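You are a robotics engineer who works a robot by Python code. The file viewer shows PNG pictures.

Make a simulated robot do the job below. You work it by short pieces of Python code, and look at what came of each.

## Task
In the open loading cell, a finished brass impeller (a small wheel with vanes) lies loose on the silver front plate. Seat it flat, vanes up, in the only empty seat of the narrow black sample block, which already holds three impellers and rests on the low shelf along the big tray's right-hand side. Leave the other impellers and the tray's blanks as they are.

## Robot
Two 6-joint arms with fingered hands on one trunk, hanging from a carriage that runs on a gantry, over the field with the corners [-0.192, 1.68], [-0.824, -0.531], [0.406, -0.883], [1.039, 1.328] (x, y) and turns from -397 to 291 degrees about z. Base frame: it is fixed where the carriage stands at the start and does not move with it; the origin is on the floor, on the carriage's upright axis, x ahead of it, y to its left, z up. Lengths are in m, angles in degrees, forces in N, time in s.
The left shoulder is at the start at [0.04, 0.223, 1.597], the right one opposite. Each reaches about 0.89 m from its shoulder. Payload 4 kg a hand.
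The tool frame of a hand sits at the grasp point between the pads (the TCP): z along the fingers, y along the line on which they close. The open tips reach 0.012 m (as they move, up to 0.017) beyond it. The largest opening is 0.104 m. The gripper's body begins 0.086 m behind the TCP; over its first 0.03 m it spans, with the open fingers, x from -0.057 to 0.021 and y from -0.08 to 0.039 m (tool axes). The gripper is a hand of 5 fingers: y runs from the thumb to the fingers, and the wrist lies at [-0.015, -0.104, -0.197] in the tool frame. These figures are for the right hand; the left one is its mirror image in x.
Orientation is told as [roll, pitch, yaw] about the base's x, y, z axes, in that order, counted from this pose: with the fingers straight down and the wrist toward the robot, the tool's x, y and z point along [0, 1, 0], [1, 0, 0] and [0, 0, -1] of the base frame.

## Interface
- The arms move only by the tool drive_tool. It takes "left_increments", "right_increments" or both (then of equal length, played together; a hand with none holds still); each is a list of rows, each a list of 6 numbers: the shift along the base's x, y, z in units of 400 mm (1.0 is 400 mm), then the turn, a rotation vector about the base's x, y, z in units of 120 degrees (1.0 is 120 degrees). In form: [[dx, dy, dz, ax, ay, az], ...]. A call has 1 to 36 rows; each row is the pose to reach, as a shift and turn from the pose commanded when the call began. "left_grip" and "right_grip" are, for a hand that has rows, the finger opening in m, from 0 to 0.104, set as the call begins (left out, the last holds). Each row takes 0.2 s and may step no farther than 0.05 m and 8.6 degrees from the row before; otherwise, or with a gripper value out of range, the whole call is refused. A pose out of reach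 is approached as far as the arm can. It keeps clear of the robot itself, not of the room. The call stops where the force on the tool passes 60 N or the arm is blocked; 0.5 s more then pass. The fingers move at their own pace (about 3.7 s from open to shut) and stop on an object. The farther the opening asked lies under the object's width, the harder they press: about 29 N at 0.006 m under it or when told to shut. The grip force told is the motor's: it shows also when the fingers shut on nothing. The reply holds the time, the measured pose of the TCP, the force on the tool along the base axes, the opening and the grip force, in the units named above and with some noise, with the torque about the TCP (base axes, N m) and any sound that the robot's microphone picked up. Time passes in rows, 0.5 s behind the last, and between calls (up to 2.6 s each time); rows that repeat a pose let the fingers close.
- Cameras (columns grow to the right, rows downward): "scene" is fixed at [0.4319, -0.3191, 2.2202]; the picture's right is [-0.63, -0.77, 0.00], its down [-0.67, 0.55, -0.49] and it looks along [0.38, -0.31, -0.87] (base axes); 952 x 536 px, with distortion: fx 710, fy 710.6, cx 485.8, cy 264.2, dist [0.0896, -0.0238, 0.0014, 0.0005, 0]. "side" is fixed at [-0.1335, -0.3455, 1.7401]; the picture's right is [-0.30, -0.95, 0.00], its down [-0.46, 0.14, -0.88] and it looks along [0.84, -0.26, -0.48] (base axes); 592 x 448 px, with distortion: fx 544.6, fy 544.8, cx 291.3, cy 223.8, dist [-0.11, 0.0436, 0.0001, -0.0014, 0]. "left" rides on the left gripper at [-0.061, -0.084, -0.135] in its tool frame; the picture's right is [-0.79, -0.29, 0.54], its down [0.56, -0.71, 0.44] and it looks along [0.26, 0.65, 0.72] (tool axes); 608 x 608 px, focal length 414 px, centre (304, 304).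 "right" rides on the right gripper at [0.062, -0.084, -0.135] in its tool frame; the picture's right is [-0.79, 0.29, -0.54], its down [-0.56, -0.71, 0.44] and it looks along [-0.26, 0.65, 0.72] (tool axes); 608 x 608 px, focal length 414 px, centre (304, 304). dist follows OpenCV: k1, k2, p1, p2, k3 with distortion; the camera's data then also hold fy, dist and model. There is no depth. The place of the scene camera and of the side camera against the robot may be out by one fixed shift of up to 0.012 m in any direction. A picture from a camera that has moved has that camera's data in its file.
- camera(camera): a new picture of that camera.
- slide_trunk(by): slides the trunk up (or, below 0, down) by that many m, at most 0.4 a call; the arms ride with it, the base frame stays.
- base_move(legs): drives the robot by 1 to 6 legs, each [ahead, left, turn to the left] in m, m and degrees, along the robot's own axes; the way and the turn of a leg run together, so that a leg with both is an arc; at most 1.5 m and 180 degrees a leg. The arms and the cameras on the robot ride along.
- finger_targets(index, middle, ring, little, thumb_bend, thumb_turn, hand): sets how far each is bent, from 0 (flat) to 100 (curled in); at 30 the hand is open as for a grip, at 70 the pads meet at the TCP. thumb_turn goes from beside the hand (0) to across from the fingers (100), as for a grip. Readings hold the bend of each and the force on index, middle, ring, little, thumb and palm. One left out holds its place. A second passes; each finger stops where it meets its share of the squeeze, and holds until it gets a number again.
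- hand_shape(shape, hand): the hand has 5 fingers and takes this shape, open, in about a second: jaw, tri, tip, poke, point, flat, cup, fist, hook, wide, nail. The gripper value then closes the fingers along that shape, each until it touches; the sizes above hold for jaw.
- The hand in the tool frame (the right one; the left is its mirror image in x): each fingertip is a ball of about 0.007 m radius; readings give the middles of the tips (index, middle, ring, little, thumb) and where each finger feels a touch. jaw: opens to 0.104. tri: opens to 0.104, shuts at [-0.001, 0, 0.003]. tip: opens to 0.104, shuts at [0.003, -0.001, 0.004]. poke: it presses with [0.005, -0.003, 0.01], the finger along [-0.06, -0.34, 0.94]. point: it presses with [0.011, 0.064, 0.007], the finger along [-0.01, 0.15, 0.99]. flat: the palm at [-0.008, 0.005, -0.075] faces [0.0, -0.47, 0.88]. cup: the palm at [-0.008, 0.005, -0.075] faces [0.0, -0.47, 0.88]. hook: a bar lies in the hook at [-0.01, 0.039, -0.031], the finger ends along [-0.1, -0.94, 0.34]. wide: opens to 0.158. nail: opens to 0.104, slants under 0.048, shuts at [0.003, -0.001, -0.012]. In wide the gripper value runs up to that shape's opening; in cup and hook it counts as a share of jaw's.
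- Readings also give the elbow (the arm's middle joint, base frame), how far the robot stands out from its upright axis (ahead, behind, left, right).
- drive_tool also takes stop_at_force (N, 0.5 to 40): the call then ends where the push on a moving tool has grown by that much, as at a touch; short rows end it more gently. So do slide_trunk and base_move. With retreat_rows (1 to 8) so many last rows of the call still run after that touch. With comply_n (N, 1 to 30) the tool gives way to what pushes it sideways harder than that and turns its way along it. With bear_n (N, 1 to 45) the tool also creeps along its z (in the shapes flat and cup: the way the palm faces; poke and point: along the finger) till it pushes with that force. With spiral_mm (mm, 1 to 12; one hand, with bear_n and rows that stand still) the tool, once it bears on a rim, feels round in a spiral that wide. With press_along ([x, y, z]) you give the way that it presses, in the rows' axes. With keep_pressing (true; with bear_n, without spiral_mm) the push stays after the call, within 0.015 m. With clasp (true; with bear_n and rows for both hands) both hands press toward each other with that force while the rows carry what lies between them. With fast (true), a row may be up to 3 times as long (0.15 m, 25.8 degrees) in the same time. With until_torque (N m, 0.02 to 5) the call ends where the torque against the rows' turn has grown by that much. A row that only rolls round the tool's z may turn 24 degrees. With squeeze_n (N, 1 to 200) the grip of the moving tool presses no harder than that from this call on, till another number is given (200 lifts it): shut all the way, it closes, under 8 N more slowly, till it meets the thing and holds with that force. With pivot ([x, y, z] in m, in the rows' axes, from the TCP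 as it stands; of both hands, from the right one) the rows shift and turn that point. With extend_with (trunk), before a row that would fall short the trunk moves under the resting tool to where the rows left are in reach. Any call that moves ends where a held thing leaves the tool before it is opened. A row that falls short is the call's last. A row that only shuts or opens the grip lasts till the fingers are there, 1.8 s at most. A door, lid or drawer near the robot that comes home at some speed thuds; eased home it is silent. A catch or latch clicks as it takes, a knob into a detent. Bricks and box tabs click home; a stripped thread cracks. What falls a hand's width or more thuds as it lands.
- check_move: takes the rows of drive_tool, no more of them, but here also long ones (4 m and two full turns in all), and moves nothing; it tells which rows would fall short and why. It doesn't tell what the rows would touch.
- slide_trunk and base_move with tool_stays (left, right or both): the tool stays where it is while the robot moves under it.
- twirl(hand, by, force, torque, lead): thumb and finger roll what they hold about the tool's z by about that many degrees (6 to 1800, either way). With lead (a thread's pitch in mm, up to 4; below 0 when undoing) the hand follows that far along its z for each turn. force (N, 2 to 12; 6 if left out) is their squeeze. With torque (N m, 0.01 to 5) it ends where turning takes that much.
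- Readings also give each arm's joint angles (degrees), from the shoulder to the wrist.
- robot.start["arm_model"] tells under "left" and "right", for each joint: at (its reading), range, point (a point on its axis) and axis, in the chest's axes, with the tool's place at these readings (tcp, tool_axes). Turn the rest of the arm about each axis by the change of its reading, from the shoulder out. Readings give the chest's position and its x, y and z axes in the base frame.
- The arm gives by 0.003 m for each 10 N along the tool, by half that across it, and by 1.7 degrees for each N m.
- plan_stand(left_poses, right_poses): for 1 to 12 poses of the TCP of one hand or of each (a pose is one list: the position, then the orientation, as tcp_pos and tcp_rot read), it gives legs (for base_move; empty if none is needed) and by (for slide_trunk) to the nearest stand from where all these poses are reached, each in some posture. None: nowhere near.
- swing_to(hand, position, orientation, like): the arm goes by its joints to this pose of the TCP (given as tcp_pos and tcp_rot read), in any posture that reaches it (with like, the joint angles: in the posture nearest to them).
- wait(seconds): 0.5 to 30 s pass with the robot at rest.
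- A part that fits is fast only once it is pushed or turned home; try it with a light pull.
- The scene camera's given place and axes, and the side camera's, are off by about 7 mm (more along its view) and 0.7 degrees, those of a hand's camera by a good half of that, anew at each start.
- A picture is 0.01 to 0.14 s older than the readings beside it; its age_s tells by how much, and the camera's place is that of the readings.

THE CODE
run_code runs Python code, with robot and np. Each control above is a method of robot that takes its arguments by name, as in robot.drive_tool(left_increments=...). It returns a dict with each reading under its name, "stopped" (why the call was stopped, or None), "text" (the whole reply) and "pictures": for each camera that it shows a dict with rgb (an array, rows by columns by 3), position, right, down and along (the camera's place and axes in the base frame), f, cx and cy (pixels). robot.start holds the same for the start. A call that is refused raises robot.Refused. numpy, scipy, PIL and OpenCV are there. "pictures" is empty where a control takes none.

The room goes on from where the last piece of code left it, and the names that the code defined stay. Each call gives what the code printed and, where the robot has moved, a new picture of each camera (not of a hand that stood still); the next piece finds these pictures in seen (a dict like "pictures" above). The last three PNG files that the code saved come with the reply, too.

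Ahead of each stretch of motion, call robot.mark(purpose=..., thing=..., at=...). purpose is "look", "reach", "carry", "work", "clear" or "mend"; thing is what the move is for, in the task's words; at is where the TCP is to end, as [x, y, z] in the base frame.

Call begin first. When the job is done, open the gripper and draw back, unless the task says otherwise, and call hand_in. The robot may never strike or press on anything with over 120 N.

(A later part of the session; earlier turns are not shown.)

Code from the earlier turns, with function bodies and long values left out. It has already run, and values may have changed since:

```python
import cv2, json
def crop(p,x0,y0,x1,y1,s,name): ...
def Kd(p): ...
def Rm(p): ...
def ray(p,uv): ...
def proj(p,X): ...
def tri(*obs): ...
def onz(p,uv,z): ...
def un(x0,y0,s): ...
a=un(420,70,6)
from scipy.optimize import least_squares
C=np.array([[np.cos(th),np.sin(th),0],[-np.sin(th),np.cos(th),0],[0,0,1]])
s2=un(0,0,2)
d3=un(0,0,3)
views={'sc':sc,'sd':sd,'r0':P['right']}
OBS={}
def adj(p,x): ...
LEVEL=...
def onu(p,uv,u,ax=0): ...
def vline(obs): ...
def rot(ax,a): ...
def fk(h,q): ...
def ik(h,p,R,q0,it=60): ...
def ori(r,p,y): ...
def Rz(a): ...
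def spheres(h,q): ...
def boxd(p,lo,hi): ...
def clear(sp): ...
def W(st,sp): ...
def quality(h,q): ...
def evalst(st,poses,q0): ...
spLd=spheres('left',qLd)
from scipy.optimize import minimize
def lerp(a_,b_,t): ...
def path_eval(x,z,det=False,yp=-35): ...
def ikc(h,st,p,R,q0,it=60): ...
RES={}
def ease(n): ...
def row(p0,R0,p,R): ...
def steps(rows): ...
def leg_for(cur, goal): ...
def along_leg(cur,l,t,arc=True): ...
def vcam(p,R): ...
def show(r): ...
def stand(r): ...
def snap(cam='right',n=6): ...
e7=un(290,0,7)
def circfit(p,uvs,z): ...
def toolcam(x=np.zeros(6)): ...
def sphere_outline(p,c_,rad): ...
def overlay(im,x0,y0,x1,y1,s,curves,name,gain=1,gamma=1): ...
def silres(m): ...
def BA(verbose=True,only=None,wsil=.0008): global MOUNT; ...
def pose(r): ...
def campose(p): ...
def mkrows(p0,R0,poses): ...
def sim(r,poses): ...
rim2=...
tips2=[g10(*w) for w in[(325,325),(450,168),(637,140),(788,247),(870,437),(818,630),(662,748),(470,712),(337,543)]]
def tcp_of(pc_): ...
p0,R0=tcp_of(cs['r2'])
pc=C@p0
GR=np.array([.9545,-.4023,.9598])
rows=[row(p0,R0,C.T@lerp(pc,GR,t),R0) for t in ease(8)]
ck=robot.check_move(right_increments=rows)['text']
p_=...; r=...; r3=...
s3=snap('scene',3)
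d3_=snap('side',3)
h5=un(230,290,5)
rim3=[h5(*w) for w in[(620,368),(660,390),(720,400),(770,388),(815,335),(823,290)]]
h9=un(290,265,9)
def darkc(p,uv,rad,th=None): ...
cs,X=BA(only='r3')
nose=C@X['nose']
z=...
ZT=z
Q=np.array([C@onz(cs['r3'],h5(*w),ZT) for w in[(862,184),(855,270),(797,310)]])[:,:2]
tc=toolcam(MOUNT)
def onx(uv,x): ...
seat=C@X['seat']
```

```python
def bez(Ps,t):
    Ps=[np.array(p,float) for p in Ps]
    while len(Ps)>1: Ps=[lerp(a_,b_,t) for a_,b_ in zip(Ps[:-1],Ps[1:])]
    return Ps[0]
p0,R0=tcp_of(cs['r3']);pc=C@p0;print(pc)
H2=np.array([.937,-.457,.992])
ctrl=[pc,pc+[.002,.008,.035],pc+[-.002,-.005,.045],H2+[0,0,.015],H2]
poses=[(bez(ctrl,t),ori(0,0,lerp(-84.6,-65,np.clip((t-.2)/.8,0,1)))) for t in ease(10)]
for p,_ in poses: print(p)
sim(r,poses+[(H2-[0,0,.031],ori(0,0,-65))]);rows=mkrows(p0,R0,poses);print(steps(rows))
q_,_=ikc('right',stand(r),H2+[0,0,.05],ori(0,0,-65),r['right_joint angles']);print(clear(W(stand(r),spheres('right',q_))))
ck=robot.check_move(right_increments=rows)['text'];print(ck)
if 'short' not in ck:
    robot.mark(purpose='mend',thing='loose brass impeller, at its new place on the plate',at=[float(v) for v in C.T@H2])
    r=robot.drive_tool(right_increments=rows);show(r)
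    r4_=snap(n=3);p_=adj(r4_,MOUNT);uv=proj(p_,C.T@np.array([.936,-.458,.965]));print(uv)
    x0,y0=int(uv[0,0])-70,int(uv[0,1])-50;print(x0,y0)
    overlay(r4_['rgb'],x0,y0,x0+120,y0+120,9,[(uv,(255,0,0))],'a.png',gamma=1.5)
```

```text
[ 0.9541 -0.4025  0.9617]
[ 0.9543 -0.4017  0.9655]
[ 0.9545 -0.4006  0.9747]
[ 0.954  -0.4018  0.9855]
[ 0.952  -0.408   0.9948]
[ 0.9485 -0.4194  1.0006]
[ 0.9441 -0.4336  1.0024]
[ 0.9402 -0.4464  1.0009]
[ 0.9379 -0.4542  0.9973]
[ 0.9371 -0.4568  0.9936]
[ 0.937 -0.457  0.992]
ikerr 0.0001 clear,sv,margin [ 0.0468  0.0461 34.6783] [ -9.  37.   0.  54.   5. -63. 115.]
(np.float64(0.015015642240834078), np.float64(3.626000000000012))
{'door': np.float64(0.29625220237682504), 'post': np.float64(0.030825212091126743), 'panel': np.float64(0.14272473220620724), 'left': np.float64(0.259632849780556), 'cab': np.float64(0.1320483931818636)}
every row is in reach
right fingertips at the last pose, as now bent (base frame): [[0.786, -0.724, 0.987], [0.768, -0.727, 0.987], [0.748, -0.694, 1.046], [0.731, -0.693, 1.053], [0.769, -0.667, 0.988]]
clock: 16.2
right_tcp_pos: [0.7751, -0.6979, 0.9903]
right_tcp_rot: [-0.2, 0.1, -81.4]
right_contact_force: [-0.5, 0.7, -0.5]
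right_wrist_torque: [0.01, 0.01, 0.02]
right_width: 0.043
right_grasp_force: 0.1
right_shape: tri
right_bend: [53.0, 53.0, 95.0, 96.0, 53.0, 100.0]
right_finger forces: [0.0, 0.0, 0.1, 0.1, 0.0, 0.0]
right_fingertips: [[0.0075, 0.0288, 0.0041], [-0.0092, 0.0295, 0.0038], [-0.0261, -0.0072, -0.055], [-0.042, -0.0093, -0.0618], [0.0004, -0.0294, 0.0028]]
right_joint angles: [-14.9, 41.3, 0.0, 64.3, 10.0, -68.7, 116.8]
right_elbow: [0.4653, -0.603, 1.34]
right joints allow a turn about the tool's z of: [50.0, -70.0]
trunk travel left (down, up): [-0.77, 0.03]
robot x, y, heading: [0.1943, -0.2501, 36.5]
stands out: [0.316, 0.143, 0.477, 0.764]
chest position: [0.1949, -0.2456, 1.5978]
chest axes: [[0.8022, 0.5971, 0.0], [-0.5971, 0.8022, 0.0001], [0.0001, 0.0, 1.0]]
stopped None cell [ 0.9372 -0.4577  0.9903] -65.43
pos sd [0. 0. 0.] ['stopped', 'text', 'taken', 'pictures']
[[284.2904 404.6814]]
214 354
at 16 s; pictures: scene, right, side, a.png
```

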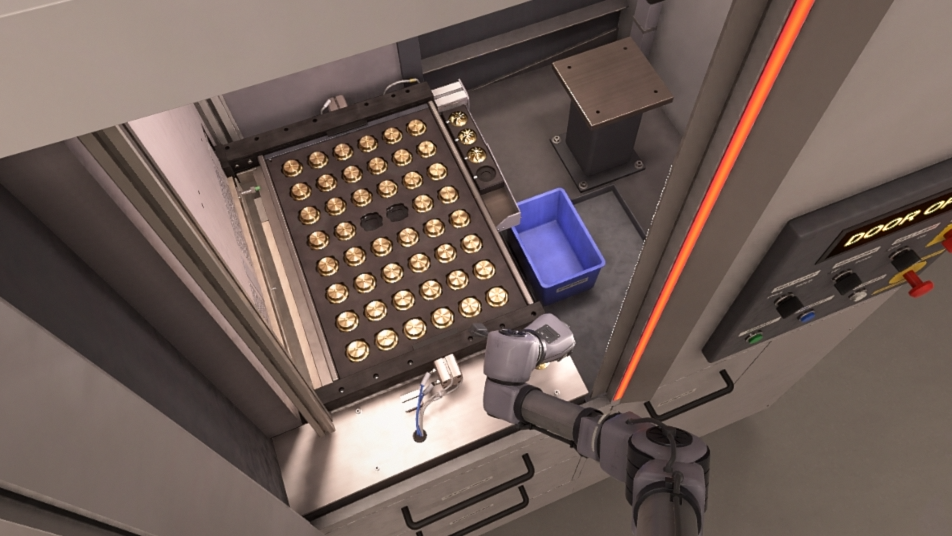

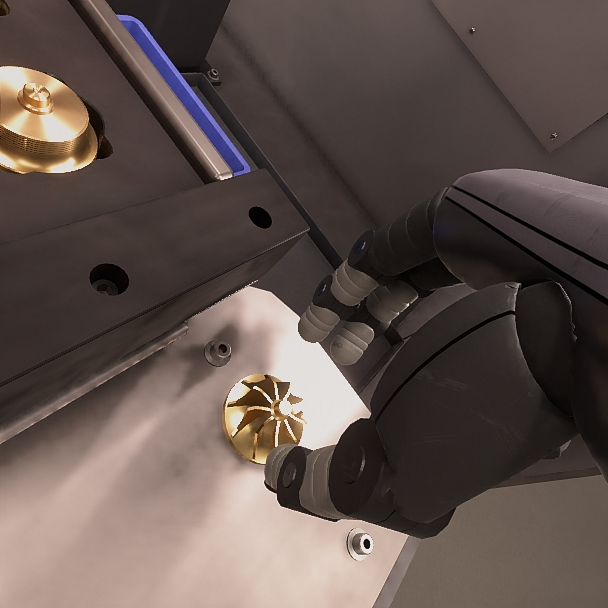

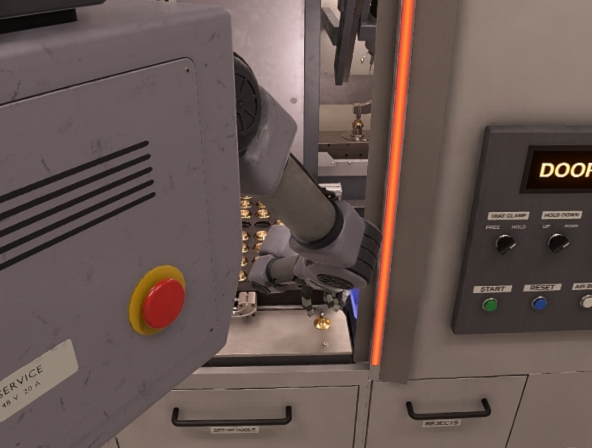

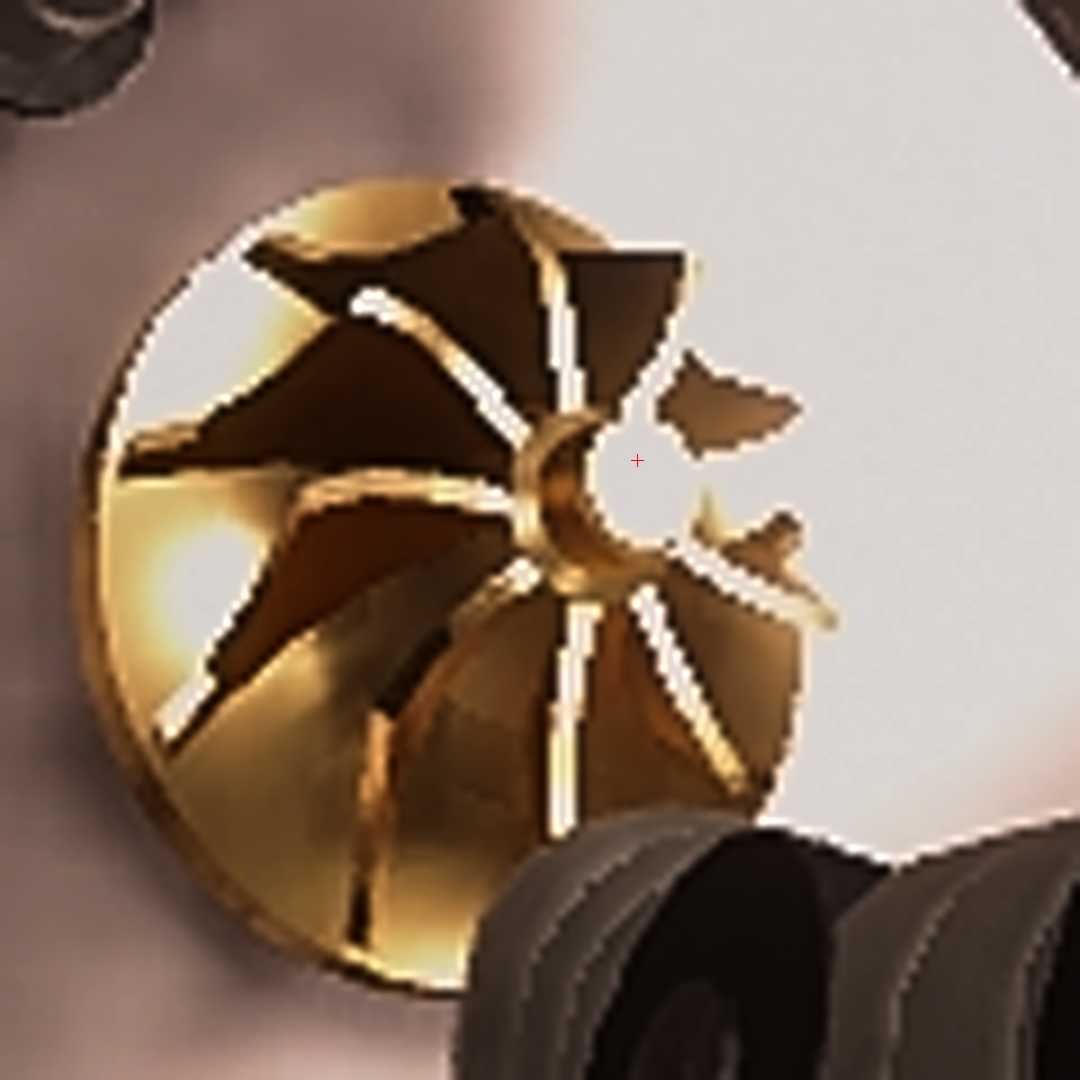

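```python
views['r4']=r4_;k9=un(214,354,9)
for k,uv,rad in(('hole1',(260,217),16),('hole2',(110,279),26),('screw2',(366,544),7)):
    OBS[k]['r4']=darkc(r4_,uv,rad);print(k,OBS[k]['r4'])
cs,X=BA(only='r4');ZN=X['nose'][2]
rim4=[k9(*w) for w in[(97,540),(110,670),(160,795),(250,910),(350,970),(440,985),(780,775),(802,670),(600,238),(400,177),(290,208),(170,310),(115,430)]]
tips4=[k9(*w) for w in[(297,503),(352,300),(515,203),(698,255),(812,405),(835,623),(745,790),(562,835),(378,715)]]
n_=C@onz(cs['r4'],k9(650,477),ZN);cr=circfit(cs['r4'],rim4,ZN-.0172);ct=circfit(cs['r4'],tips4,ZN-.0058);print(n_,cr,ct)
cen=(n_[:2]+cr[0][:2]+ct[0][:2])/3
Q=np.array([C@onz(cs['r4'],uv,ZN-.0058) for uv in tips4])[:,:2]-cen;print(np.sort(np.degrees(np.arctan2(Q[:,1],Q[:,0]))).round(0))
pcam,R0=tcp_of(cs['r4']);p0=.7*pcam+.3*pose(r)[0];pc=C@p0;print(C@pcam,pc)
GR=np.r_[cen,ZN-.0058-.0022+.0034]-ori(0,0,-65)@np.array([-.001,.0004,0]);print(GR)
if np.linalg.norm(GR[:2]-pc[:2])<.004:
    rows=[row(p0,R0,C.T@lerp(pc,GR,t),R0) for t in ease(5)]
    robot.mark(purpose='reach',thing='loose brass impeller',at=[float(v) for v in C.T@GR])
    r=robot.drive_tool(right_increments=rows);show(r)
    r5=snap(n=3);p_=adj(r5,MOUNT);print(C@tcp_of(p_)[0])
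    overlay(r5['rgb'],230,290,410,510,5,[(proj(p_,C.T@np.r_[cen,ZN]),(255,0,0))]+[(sphere_outline(toolcam(MOUNT),f_,.007),(0,255,0)) for f_ in np.array(r['right_fingertips'])[[0,1,4]]],'a.png')
```

```text
hole1 (259.7996368408203, 217.04553985595703)
hole2 (108.8072395324707, 278.9795265197754)
screw2 (366.4168658256531, 543.4497141838074)
33.2829302049209 [[-0.0078 -0.0049  0.0081  0.0073  0.013   0.0061]
 [-0.0042 -0.0054 -0.0069  0.0063  0.0027 -0.0004]
 [-0.0049  0.0002  0.0096  0.0071 -0.0025 -0.0025]
 [ 0.0002  0.      0.      0.0006 -0.001  -0.0008]
 [ 0.      0.0002 -0.0002 -0.     -0.0007  0.0004]
 [ 0.0003  0.0003  0.0002  0.0008 -0.0008  0.0003]
 [-0.0004 -0.0001 -0.      0.0004  0.0011 -0.0001]
 [-0.0001 -0.0003 -0.0001 -0.0008  0.0003 -0.0006]] mount sd [0.0004 0.0004 0.001  0.002  0.0021 0.0029] sil [-0.4 -0.1  0.4  0.6 -0.9 -0.2  0.2  0.4  0.7 -0.7 -0.4 -0.2 -0.2 -0.8  0.6  0.9  0.5  0.2 -0.   0.1  0.2  0.1 -0.1  0.1  0.1 -0.1 -0.4 -0.3 -0.
  0.2  0.3]
screw2 [ 0.8632 -0.4595  0.95  ] [0.0008 0.0007 0.0009] {'sc': [0.2, 0.4], 'sd': [0.3, -0.5], 'r4': [-0.3, 0.0]}
hole1 [ 1.0026 -0.4734  1.0049] [0.0005 0.0009 0.0009] {'sc': [0.0, 0.6], 'sd': [-0.3, 0.1], 'r2': [-0.1, 0.2], 'r3': [0.0, -0.1], 'r4': [0.2, -0.4]}
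hole2 [ 1.0024 -0.4096  1.005 ] [0.0005 0.0007 0.0008] {'sc': [0.1, 0.3], 'sd': [-0.2, 0.1], 'r2': [0.1, -0.0], 'r3': [-0.0, -0.2], 'r4': [-0.1, 0.0]}
[ 0.9355 -0.4584  0.9648] (array([ 0.9354, -0.4579,  0.0203]), np.float64(0.0003)) (array([ 0.9356, -0.4581,  0.0153]), np.float64(0.0002))
[-148. -106.  -69.  -28.   13.   53.   91.  132.  172.]
[ 0.9368 -0.4567  0.9895] [ 0.9369 -0.457   0.9898]
[ 0.9362 -0.4573  0.9602]
clock: 17.6
right_tcp_pos: [0.7743, -0.6975, 0.9616]
right_tcp_rot: [-0.3, 0.2, -81.4]
right_contact_force: [-0.7, 0.1, -0.6]
right_wrist_torque: [0.02, 0.0, 0.02]
right_width: 0.043
right_grasp_force: 0.1
right_shape: tri
right_bend: [53.0, 53.0, 95.0, 96.0, 53.0, 100.0]
right_finger forces: [0.0, 0.0, 0.1, 0.0, 0.0, 0.0]
right_fingertips: [[0.0075, 0.0288, 0.0041], [-0.0092, 0.0295, 0.0038], [-0.0261, -0.0072, -0.055], [-0.042, -0.0093, -0.0618], [0.0004, -0.0294, 0.0028]]
right_joint angles: [-9.4, 37.6, 0.0, 54.4, 5.8, -63.3, 114.8]
right_elbow: [0.4757, -0.5801, 1.3247]
right joints allow a turn about the tool's z of: [30.0, -70.0]
trunk travel left (down, up): [-0.77, 0.03]
robot x, y, heading: [0.1943, -0.2501, 36.5]
stands out: [0.316, 0.143, 0.477, 0.765]
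chest position: [0.1949, -0.2456, 1.5978]
chest axes: [[0.8022, 0.5971, 0.0], [-0.5971, 0.8022, 0.0], [0.0, 0.0, 1.0]]
stopped None cell [ 0.9363 -0.4575  0.9616] -65.43
pos sd [0. 0. 0.] ['stopped', 'text', 'taken', 'pictures']
[ 0.9374 -0.4581  0.9627]
at 18 s; pictures: scene, right, side, a.png
```

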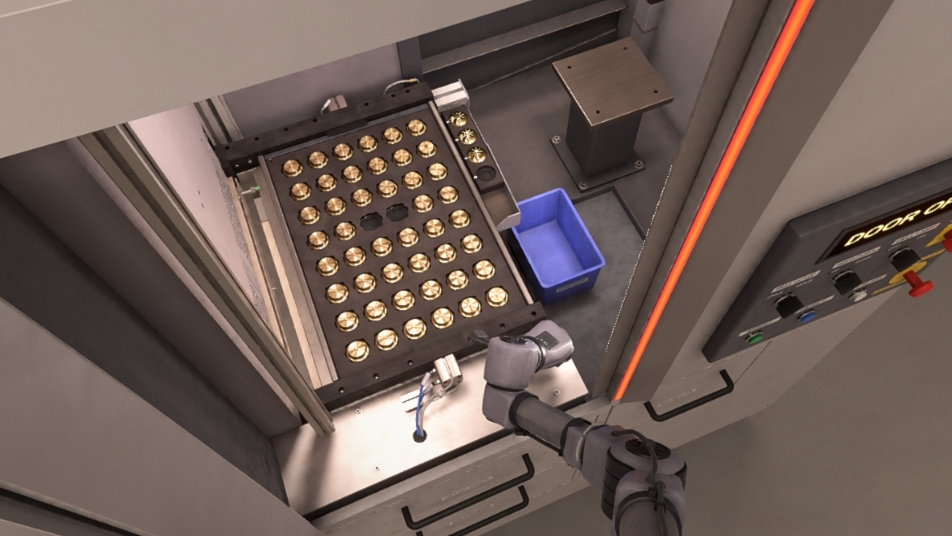

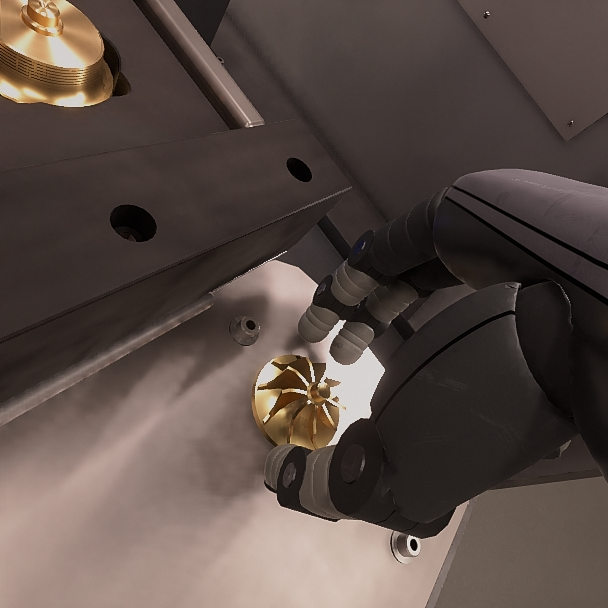

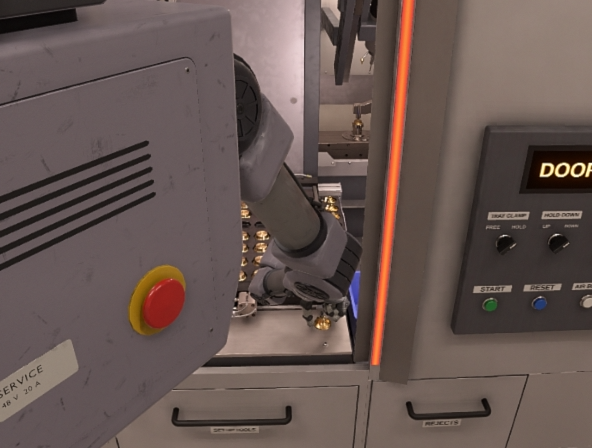

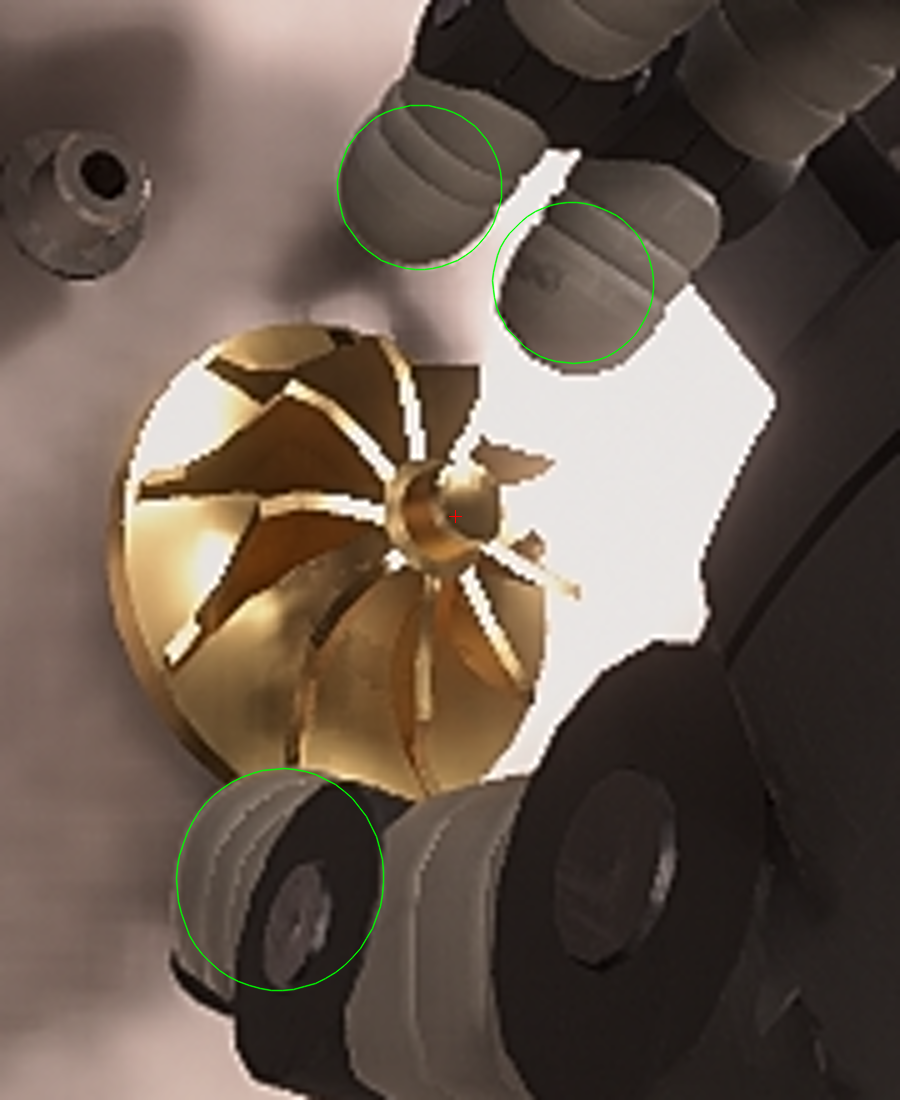

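```python
def fit_imp(cam,rimuv,tipuv,noseuv,c0,up0,tiltsd=.005):
    # c = centre of the vane-top circle, up = axis
    up0=np.array(up0,float);e1=np.cross(up0,[1,0,0]);e1/=np.linalg.norm(e1);e2=np.cross(up0,e1)
    RS=[(ray(cam,uv),-.0114,.02025) for uv in rimuv]+[(ray(cam,uv),0,.01525) for uv in tipuv]
    def ax(x): n=up0+x[3]*e1+x[4]*e2;return n/np.linalg.norm(n)
    def f(x):
        n=ax(x);o_=[]
        for (o,v),h,rad in RS:
            c_=x[:3]+h*n;p=o+v*((c_-o)@n)/(v@n);o_.append(np.linalg.norm(p-c_)-rad)
        if noseuv is not None:
            o,v=ray(cam,noseuv);o_+=list(1.5*np.cross(x[:3]+.0058*n-o,v))
        return np.r_[np.array(o_)/.0002,x[3:]/tiltsd]
    s=least_squares(f,np.r_[c0,0,0],x_scale=.001);return s.x[:3],ax(s.x),round(s.cost,1),np.sqrt(np.diag(np.linalg.inv(s.jac.T@s.jac)))
rim5=[h5(*w) for w in[(126,530),(135,610),(170,695),(225,765),(505,750),(540,670),(300,324),(235,342),(170,395),(135,460)]]
tips5=[h5(*w) for w in[(259,507),(288,385),(385,338),(486,368),(559,460),(580,595),(523,688),(423,720),(310,645)]]
print(fit_imp(toolcam(MOUNT),rim5,tips5,h5(466,506),[0,0,.002],[0,0,-1]))
views['r5']=r5
for k,uv,rad in(('hole1',(299,170),18),('hole2',(133,223),30),('screw2',(413,545),8)): OBS[k]['r5']=darkc(r5,uv,rad)
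OBS['screw1']['r5']=h5(102,175);OBS['noseB']={'r4':k9(650,477),'r5':h5(466,506),'sc':un(500,320,10)(397,357)};LEVEL.append(['nose','noseB'])
cs,X=BA(only='r5');pt,Rt=tcp_of(cs['r5']);print(C@pt,'vane-top centre in tool',Rt.T@(X['noseB']-[0,0,.0058]-pt))
```

```text
(array([-0.0025,  0.0009,  0.0038]), array([ 0.0015, -0.0058, -1.    ]), np.float64(16.8), array([0.0002, 0.0002, 0.0004, 0.0043, 0.0039]))
42.09435517377121 [[-0.0075 -0.0045  0.007   0.0067  0.0132  0.0065]
 [-0.0039 -0.005  -0.0077  0.0055  0.0029  0.0001]
 [-0.0051  0.0004  0.0093  0.0061 -0.0034 -0.0022]
 [ 0.0002  0.      0.      0.0009 -0.0009 -0.0007]
 [ 0.0001  0.0002 -0.0002 -0.0003 -0.0009  0.0003]
 [ 0.0004  0.0002  0.0002  0.0003 -0.0009  0.0001]
 [-0.0002 -0.0004  0.     -0.0001  0.0009 -0.0002]
 [ 0.0001 -0.0006 -0.0002 -0.0008 -0.0001 -0.0006]
 [-0.0006  0.0007  0.0001  0.0009  0.0008  0.0002]] mount sd [0.0004 0.0004 0.001  0.0019 0.002  0.0029] sil [-0.4 -0.1  0.4  0.5 -0.9 -0.3  0.1  0.4  0.7 -0.7 -0.5 -0.3 -0.2 -0.8  0.6  1.   0.5  0.1 -0.   0.1  0.2  0.  -0.1  0.1  0.1 -0.1 -0.4 -0.3  0.
  0.2  0.3]
screw1 [ 0.9722 -0.4594  0.9508] [0.0005 0.0007 0.0009] {'sc': [0.0, -0.6], 'sd': [0.0, -0.5], 'r1': [0.2, 0.5], 'r2': [-0.2, -0.4], 'r3': [-0.6, 0.4], 'r5': [0.3, 0.4]}
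screw2 [ 0.8632 -0.4596  0.9508] [0.0007 0.0007 0.0008] {'sc': [0.2, 0.4], 'sd': [0.4, -0.5], 'r4': [0.3, -0.1], 'r5': [-0.5, 0.2]}
hole1 [ 1.0027 -0.4735  1.0054] [0.0005 0.0008 0.0008] {'sc': [0.0, 0.6], 'sd': [-0.3, 0.2], 'r2': [0.0, 0.1], 'r3': [0.1, -0.1], 'r4': [0.3, -0.5], 'r5': [-0.2, 0.1]}
hole2 [ 1.0025 -0.4097  1.0054] [0.0004 0.0007 0.0008] {'sc': [0.1, 0.3], 'sd': [-0.2, 0.2], 'r2': [0.2, -0.1], 'r3': [0.1, -0.3], 'r4': [0.1, -0.3], 'r5': [-0.3, 0.3]}
noseB [ 0.9356 -0.4579  0.9654] [0.0005 0.0008 0.001 ] {'r4': [-0.6, 0.6], 'r5': [0.4, -0.6], 'sc': [0.3, 0.3]}
[ 0.9372 -0.4574  0.9619] vane-top centre in tool [-0.0017 -0.0003  0.0023]
at 18 s; pictures: none, as the robot has not moved
```

```python
d=Rt@np.array([-.0008,0,.0017])
robot.mark(purpose='reach',thing='loose brass impeller',at=[float(v) for v in pt+d])
r=robot.drive_tool(right_increments=[row(pt,Rt,pt+d,Rt)]*4,right_grip=0.0,squeeze_n=8);show(r)
r6=snap(n=3)
overlay(r6['rgb'],230,290,410,510,5,[(sphere_outline(toolcam(MOUNT),f_,.007),(0,255,0)) for f_ in np.array(r['right_fingertips'])[[0,1,4]]],'a.png')
```

```text
clock: 19.5
right_tcp_pos: [0.7735, -0.6974, 0.9595]
right_tcp_rot: [-0.2, 0.1, -81.4]
right_contact_force: [-0.5, 2.1, 1.4]
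right_mean force: [0.08, -0.12, 1.01]
right_wrist_torque: [-0.05, -0.04, 0.03]
right_width: 0.0257
right_grasp_force: 8.0
right_shape: tri
right_bend: [63.0, 61.0, 100.0, 100.0, 58.0, 100.0]
right_finger forces: [3.4, 3.3, 0.1, 0.1, 6.5, 0.0]
right_fingertips: [[0.0075, 0.0166, 0.0038], [-0.01, 0.019, 0.0046], [-0.0261, -0.0069, -0.0623], [-0.0418, -0.0093, -0.0682], [0.0, -0.0221, 0.003]]
right_touch: [[0.0047, 0.0123, 0.0072], [-0.0064, 0.017, 0.011], -, -, [-0.0004, -0.0172, 0.0034]]
right_joint angles: [-9.3, 37.3, 0.0, 54.0, 5.4, -62.9, 114.9]
right_elbow: [0.4729, -0.5758, 1.3203]
right joints allow a turn about the tool's z of: [30.0, -70.0]
trunk travel left (down, up): [-0.77, 0.03]
robot x, y, heading: [0.1943, -0.2501, 36.5]
stands out: [0.315, 0.143, 0.477, 0.758]
chest position: [0.195, -0.2456, 1.5978]
chest axes: [[0.8021, 0.5972, 0.0001], [-0.5972, 0.8021, -0.0001], [-0.0002, 0.0, 1.0]]
stopped None cell [ 0.9355 -0.4577  0.9595] -65.43
pos sd [0. 0. 0.] ['stopped', 'text', 'taken', 'pictures']
at 20 s; pictures: scene, right, side, a.png
```

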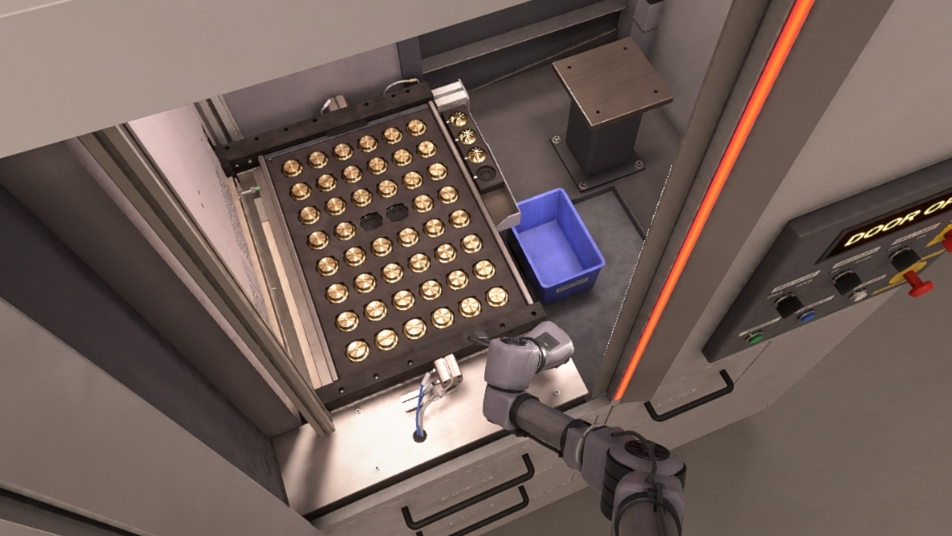

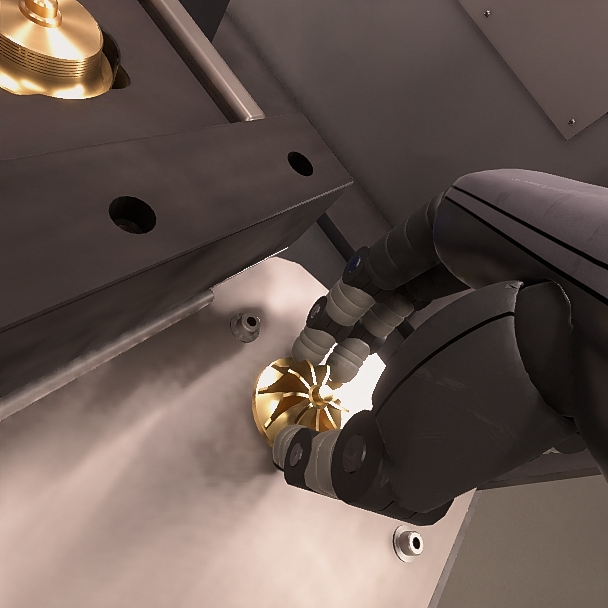

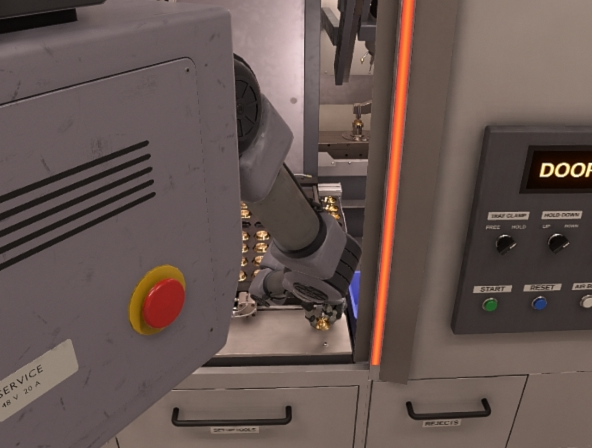

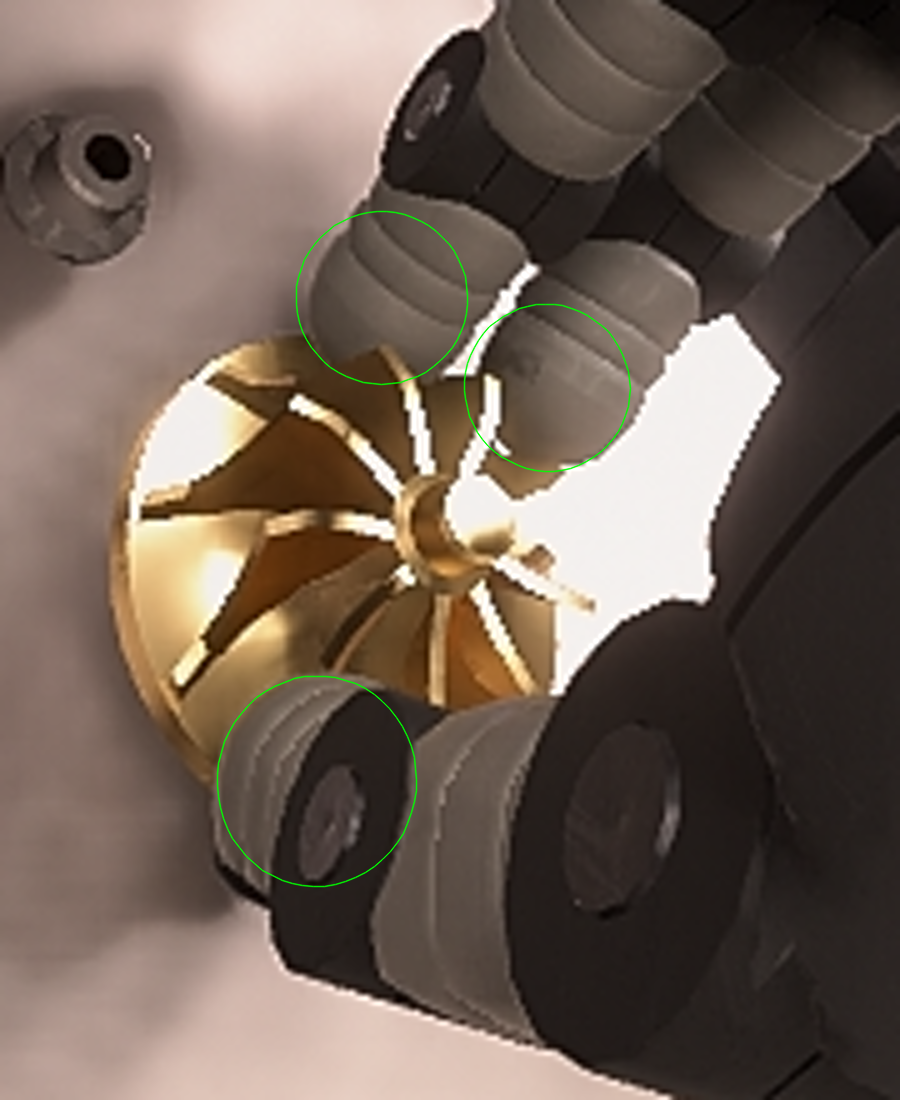

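```python
pcam,R0=tcp_of(adj(r6,MOUNT));p0=.5*pcam+.5*pose(r)[0];pc=C@p0;s1=stand(r);seat=C@X['seat'];print(pc,seat)
print('blank nose',C@tri((cs['r2'],(88,198)),(cs['r4'],(37,93)),(cs['r3'],(128,59)))[0])
def spheres(h,q):
    x,T,ps,_=fk(h,q);sg=1 if h=='right' else -1;L=[]
    for t,rr in zip(np.linspace(0,1,6),[.08,.07,.055,.055,.07,.08]): L.append([*(ps[1]*(1-t)+ps[3]*t),rr])
    for t,rr in zip(np.linspace(.2,1,5),[.07,.06,.05,.05,.06]): L.append([*(ps[3]*(1-t)+ps[5]*t),rr])
    for pt_,rr in [((-.015,-.06,-.14),.05),((-.018,-.01,-.09),.05),((.062,-.084,-.135),.03),((-.018,.02,-.04),.04),((0,-.035,-.03),.025)]:
        L.append([*(x+T@(np.array(pt_)*[sg,1,1])),rr])
    return np.array(L)
SE=seat+[0,0,.009];qn=np.array(r['right_joint angles'])
def ev(x,det=False,need=.055):
    sB=(x[0],x[1],x[2]*100,s1[3]);mid=np.array([x[3],x[4],1.06]);ym=x[5]*100;rec=[];pen=0
    def add(st,q,nm): rec.append((nm,min(clear(W(st,spheres('right',q))).values()),min(clear(W(st,spLd)).values()),*quality('right',q),q.round(0)))
    q,e=ikc('right',s1,mid,ori(0,0,ym),qn,25);pen+=max(0,e-3e-4);add(s1,q,'mid')
    lg=leg_for(s1,sB)
    for t in np.linspace(1/6,1,6): add(along_leg(s1,lg,t),q,'drive')
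    aft=W(sB,np.array([[*fk('right',q)[0],0]]))[0,:3]
    for p in(SE+[0,0,.05],SE):
        q,e=ikc('right',sB,p,ori(0,0,-35),q,25);pen+=max(0,e-3e-4);add(sB,q,'seat')
    L=np.linalg.norm((mid-pc)[:2])+np.linalg.norm((aft-mid)[:2])+np.linalg.norm((SE-aft)[:2])
    if det:
        print('after drive',aft,'length',L)
        for r_ in rec: print('   ',r_[0],np.round(r_[1:5],3),r_[5])
    A=np.array([r_[1:5] for r_ in rec])
    return L+30*max(0,need-A[:,1].min()+.015)+30*max(0,need-A[:,0].min())+50*pen+30*np.maximum(0,.04-A[:,2]).max()+.05*np.maximum(0,12-A[:,3]).max()+30*max(0,x[0]-.61)+.1*abs(x[5]+(x[2]-s1[2]/100)+.35)
for need in(.05,.06):
    o=minimize(ev,[.6,-.19,.58,1.02,-.43,-.5],args=(False,need),method='Nelder-Mead',options=dict(maxfev=700,adaptive=True));print(need,o.x,o.fun);ev(o.x,True,need);RES[need]=o.x
```

```text
[ 0.9361 -0.458   0.96  ] [ 1.3616 -0.526   0.9678]
blank nose [ 1.068  -0.427   1.0036]
0.05 [ 0.6026 -0.2104  0.5121  1.0755 -0.4336 -0.4995] 0.5726687273169412
after drive [ 1.4165 -0.4819  1.06  ] length 0.5562906692998303
    mid [ 0.08   0.148  0.044 36.109] [ 12.  45.   0.  38.   8. -56.  86.]
    drive [ 0.063  0.129  0.044 36.109] [ 12.  45.   0.  38.   8. -56.  86.]
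    drive [ 0.053  0.112  0.044 36.109] [ 12.  45.   0.  38.   8. -56.  86.]
    drive [ 0.05   0.096  0.044 36.109] [ 12.  45.   0.  38.   8. -56.  86.]
    drive [ 0.068  0.095  0.044 36.109] [ 12.  45.   0.  38.   8. -56.  86.]
    drive [ 0.092  0.082  0.044 36.109] [ 12.  45.   0.  38.   8. -56.  86.]
    drive [ 0.108  0.065  0.044 36.109] [ 12.  45.   0.  38.   8. -56.  86.]
    seat [ 0.05   0.065  0.069 51.188] [-15.  49.   0.  55.  16. -42.  87.]
    seat [ 0.077  0.065  0.04  31.009] [  0.  42.   0.  33.   9. -31.  79.]
0.06 [ 0.6023 -0.2064  0.5475  1.0705 -0.4155 -0.5012] 0.6423623607434821
after drive [ 1.4257 -0.4093  1.06  ] length 0.629354570638583
    mid [ 0.084  0.148  0.051 40.17 ] [ 11.  44.   0.  42.   7. -59.  88.]
    drive [ 0.067  0.132  0.051 40.17 ] [ 11.  44.   0.  42.   7. -59.  88.]
    drive [ 0.06   0.117  0.051 40.17 ] [ 11.  44.   0.  42.   7. -59.  88.]
    drive [ 0.062  0.103  0.051 40.17 ] [ 11.  44.   0.  42.   7. -59.  88.]
    drive [ 0.084  0.1    0.051 40.17 ] [ 11.  44.   0.  42.   7. -59.  88.]
    drive [ 0.112  0.091  0.051 40.17 ] [ 11.  44.   0.  42.   7. -59.  88.]
    drive [ 0.128  0.075  0.051 40.17 ] [ 11.  44.   0.  42.   7. -59.  88.]
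    seat [ 0.06   0.075  0.064 42.9  ] [-23.  52.   0.  56.  19. -39.  93.]
    seat [ 0.077  0.075  0.04  32.344] [ -6.  44.   0.  34.  14. -30.  82.]
at 20 s; pictures: none, as the robot has not moved
```

```python
MID=np.array([1.065,-.425,1.05]);YM=-45
ctrl=[pc,pc+[0,0,.05],pc+[0,.025,.095],MID+[-.10,0,.005],MID]
tt=np.linspace(0,1,200);cv_=np.array([bez(ctrl,t) for t in tt]);sl=np.r_[0,np.cumsum(np.linalg.norm(np.diff(cv_,axis=0),axis=1))]
poses=[(bez(ctrl,np.interp(t*sl[-1],sl,tt)),ori(0,0,lerp(-65.4,YM,np.clip((t-.35)/.65,0,1)))) for t in ease(14)]
for p,_ in poses: print(p)
qm=sim(r,poses);rows=mkrows(p0,R0,poses);print(steps(rows))
ck=robot.check_move(right_increments=rows)['text'];print(ck)
if 'short' not in ck:
    robot.mark(purpose='carry',thing='brass impeller, to the empty seat of the sample block',at=[float(v) for v in C.T@SE])
    r=robot.drive_tool(right_increments=rows);show(r)
    r7=snap(n=3);crop(r7,230,290,410,510,5,'a.png')
```

```text
[ 0.9361 -0.4579  0.9629]
[ 0.9362 -0.4575  0.9711]
[ 0.9364 -0.456   0.9837]
[ 0.9373 -0.4527  0.9995]
[ 0.9403 -0.4473  1.0173]
[ 0.9487 -0.4399  1.0345]
[ 0.9652 -0.433   1.046 ]
[ 0.9857 -0.4288  1.0506]
[ 1.0062 -0.4267  1.0518]
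[ 1.025  -0.4257  1.0517]
[ 1.0412 -0.4252  1.0511]
[ 1.0538 -0.425   1.0505]
[ 1.0621 -0.425   1.0501]
[ 1.065 -0.425  1.05 ]
ikerr 0.0002 clear,sv,margin [ 0.0442  0.0554 40.0803] [  6.  45.   0.  44.   9. -54.  86.]
(np.float64(0.021437819259436205), np.float64(3.3397622785378194))
every row is in reach
right fingertips at the last pose, as now bent (base frame): [[0.919, -0.711, 1.046], [0.906, -0.722, 1.046], [0.88, -0.707, 1.113], [0.865, -0.713, 1.118], [0.895, -0.681, 1.047]]
clock: 22.8
right_tcp_pos: [0.9045, -0.6997, 1.0491]
right_tcp_rot: [-0.4, 0.0, -61.1]
right_contact_force: [-0.1, 0.7, -1.0]
right_wrist_torque: [0.01, 0.02, 0.0]
right_width: 0.0238
right_grasp_force: 8.0
right_shape: tri
right_bend: [62.0, 60.0, 100.0, 100.0, 59.0, 100.0]
right_finger forces: [3.2, 4.3, 0.0, 0.1, 7.4, 0.0]
right_fingertips: [[0.0069, 0.017, 0.0042], [-0.0099, 0.0199, 0.0036], [-0.027, -0.0045, -0.0667], [-0.0437, -0.0074, -0.0691], [0.0, -0.0221, 0.003]]
right_touch: [[0.0052, 0.0118, 0.0048], [-0.0069, 0.0181, 0.0127], -, -, [0.0002, -0.0155, 0.0033]]
right_joint angles: [6.0, 44.8, 0.0, 45.1, 9.1, -55.3, 85.8]
right_elbow: [0.5496, -0.561, 1.3586]
right joints allow a turn about the tool's z of: [20.0, -50.0]
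trunk travel left (down, up): [-0.77, 0.03]
robot x, y, heading: [0.1943, -0.2501, 36.5]
stands out: [0.392, 0.143, 0.477, 0.845]
chest position: [0.1948, -0.2455, 1.5978]
chest axes: [[0.8021, 0.5971, 0.0], [-0.5971, 0.8021, 0.0001], [0.0001, -0.0001, 1.0]]
stopped None cell [ 1.0621 -0.4238  1.0491] -45.13
pos sd [0. 0. 0.] ['stopped', 'text', 'taken', 'pictures']
at 23 s; pictures: scene, right, side, a.png
```

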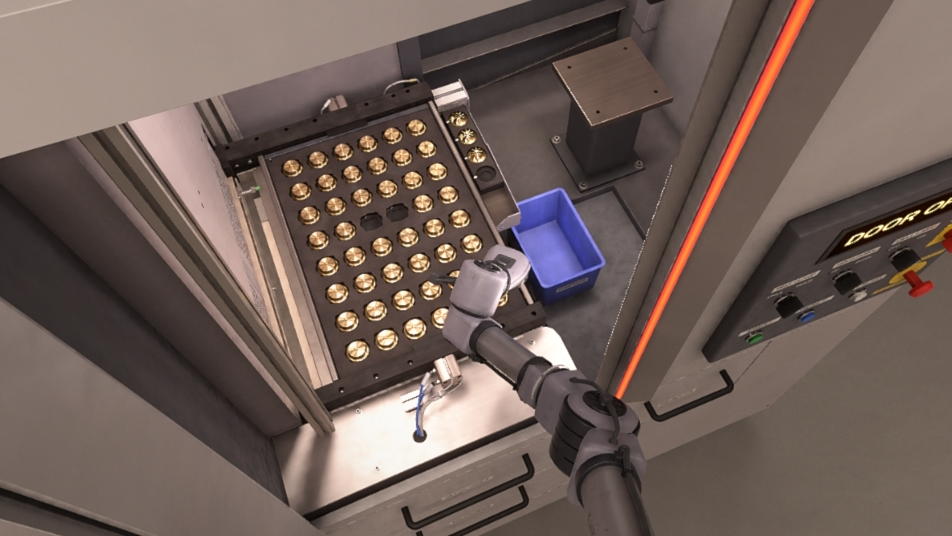

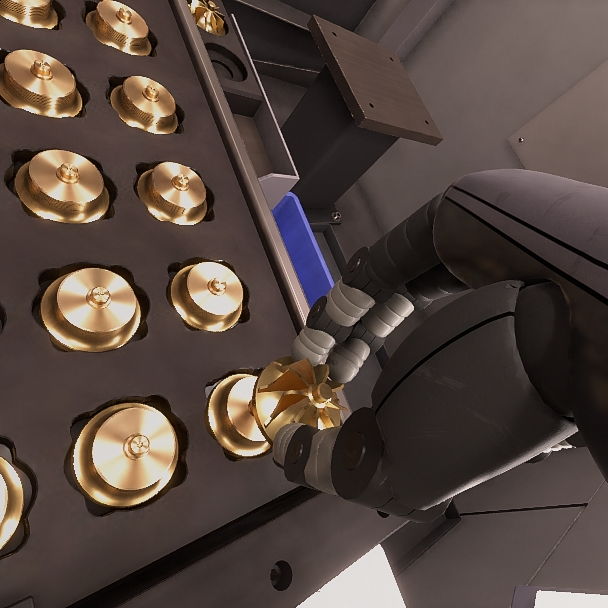

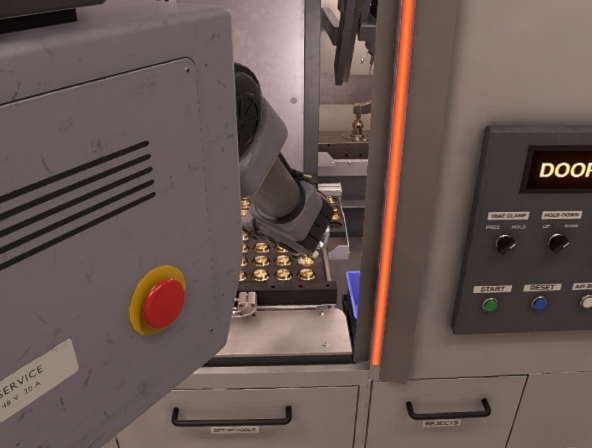

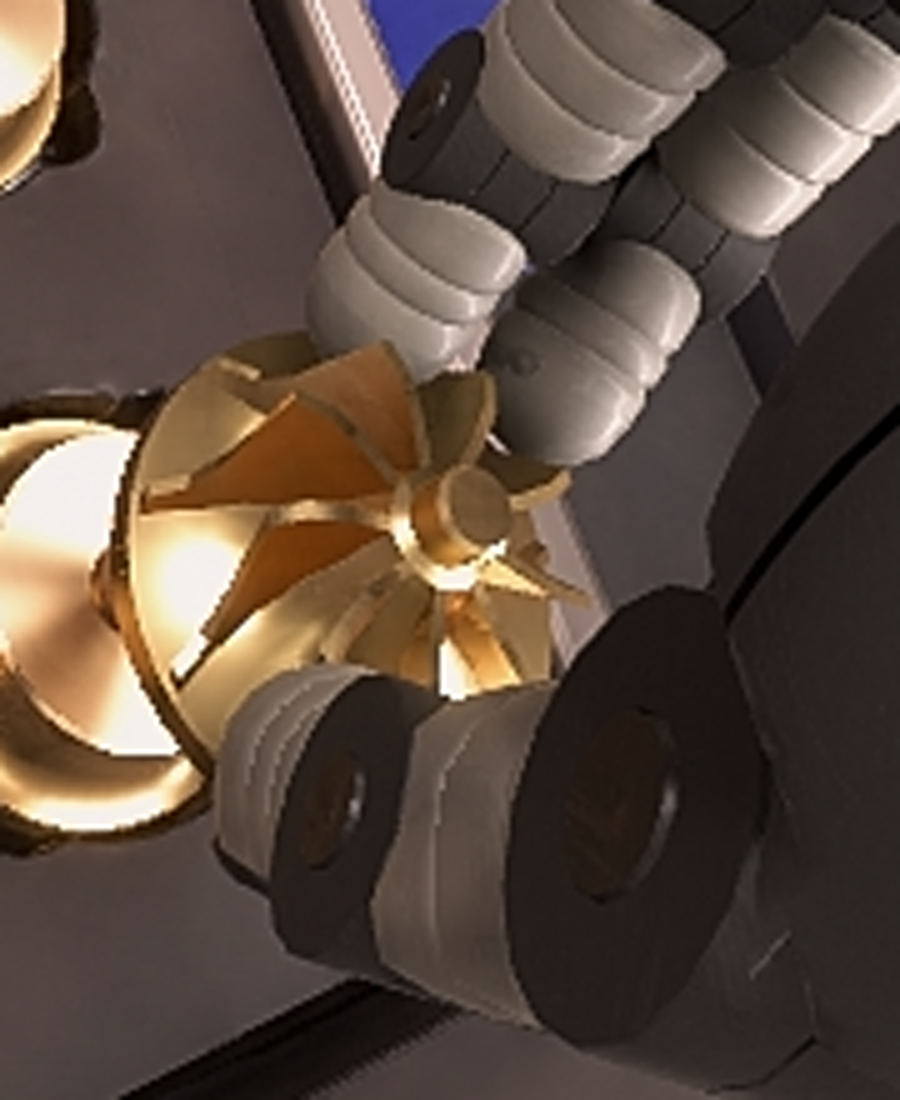

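```python
s1=stand(r);qm=np.array(r['right_joint angles']);sB=(.605,-.2,54,s1[3]);leg2=leg_for(s1,sB);print(leg2)
cl=[(round(float(min(clear(W(along_leg(s1,leg2,t),spheres('right',qm))).values())),3),round(float(min(clear(W(along_leg(s1,leg2,t),spLd)).values())),3)) for t in np.linspace(0,1,11)];print(cl)
aft=W(sB,np.array([[*fk('right',qm)[0],0]]))[0,:3];print(aft);q=qm
for p in(SE+[0,0,.07],SE+[0,0,.05],SE):
    q,e=ikc('right',sB,p,ori(0,0,-35),q);print(q.round(0),round(e,4),np.round(quality('right',q),3),round(min(clear(W(sB,spheres('right',q))).values()),3))
if np.min(cl)>.045:
    robot.mark(purpose='carry',thing='brass impeller, to the empty seat of the sample block',at=[float(v) for v in C.T@SE])
    r=robot.base_move(legs=[leg2]);show(r);print(stand(r))
    r8=snap(n=3)
```

```text
[0.19510030336459874, -0.2913269148033229, 1.3652326762384703]
[(0.07, 0.149), (0.062, 0.137), (0.049, 0.127), (0.043, 0.117), (0.042, 0.107), (0.043, 0.097), (0.053, 0.093), (0.071, 0.096), (0.091, 0.086), (0.111, 0.076), (0.127, 0.065)]
[ 1.4181 -0.4222  1.05  ]
[-29.  56.   0.  62.  22. -40.  97.] 0.0 [ 0.064 37.287] 0.059
[-23.  52.   0.  56.  19. -39.  92.] 0.0 [ 0.064 43.319] 0.061
[ -6.  44.   0.  34.  13. -30.  82.] 0.0002 [ 0.04 32.32] 0.077
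at 23 s; pictures: none, as the robot has not moved
```

```python
sB=(.605,-.193,54,s1[3]);leg2=leg_for(s1,sB)
cl=[(round(float(min(clear(W(along_leg(s1,leg2,t),spheres('right',qm))).values())),3),round(float(min(clear(W(along_leg(s1,leg2,t),spLd)).values())),3)) for t in np.linspace(0,1,11)];print(cl)
if np.min(cl)>.04:
    robot.mark(purpose='carry',thing='brass impeller, to the empty seat of the sample block',at=[float(v) for v in C.T@SE])
    r=robot.base_move(legs=[leg2]);show(r);print(stand(r))
    r8=snap(n=3)
```

```text
[(0.07, 0.149), (0.062, 0.136), (0.05, 0.125), (0.045, 0.115), (0.045, 0.104), (0.047, 0.094), (0.057, 0.089), (0.075, 0.091), (0.096, 0.081), (0.116, 0.07), (0.134, 0.059)]
clock: 30.0
right_tcp_pos: [1.2514, -0.7812, 1.0503]
right_tcp_rot: [-0.4, -0.1, -59.4]
right_contact_force: [0.4, 0.4, 0.0]
right_wrist_torque: [-0.02, 0.01, -0.03]
right_width: 0.022
right_grasp_force: 7.9
right_shape: tri
right_bend: [62.0, 60.0, 100.0, 100.0, 60.0, 100.0]
right_finger forces: [3.0, 4.5, 0.1, 0.0, 7.6, 0.0]
right_fingertips: [[0.0069, 0.017, 0.0042], [-0.0099, 0.0199, 0.0036], [-0.027, -0.0045, -0.0667], [-0.0437, -0.0074, -0.0691], [-0.0011, -0.022, 0.0033]]
right_touch: [[0.0051, 0.0119, 0.0048], [-0.0055, 0.0187, 0.0119], -, -, [-0.0011, -0.0157, 0.0043]]
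right_joint angles: [6.0, 44.9, 0.0, 45.1, 9.1, -55.4, 85.9]
right_elbow: [0.8918, -0.6515, 1.3585]
trunk travel left (down, up): [-0.77, 0.03]
robot x, y, heading: [0.5297, -0.3496, 38.4]
stands out: [0.392, 0.143, 0.477, 0.845]
chest position: [0.5284, -0.3486, 1.5958]
chest axes: [[0.7834, 0.6215, -0.0001], [-0.6215, 0.7834, 0.0002], [0.0002, -0.0001, 1.0]]
stopped None cell [ 1.418  -0.4067  1.0503] -43.43
(np.float64(0.6039185842889092), np.float64(-0.18976528541985643), np.float64(54.39625967327175), np.float64(1.5958))
pos sd [0. 0. 0.] ['stopped', 'text', 'taken', 'pictures']
at 30 s; pictures: scene, right, left, side
```

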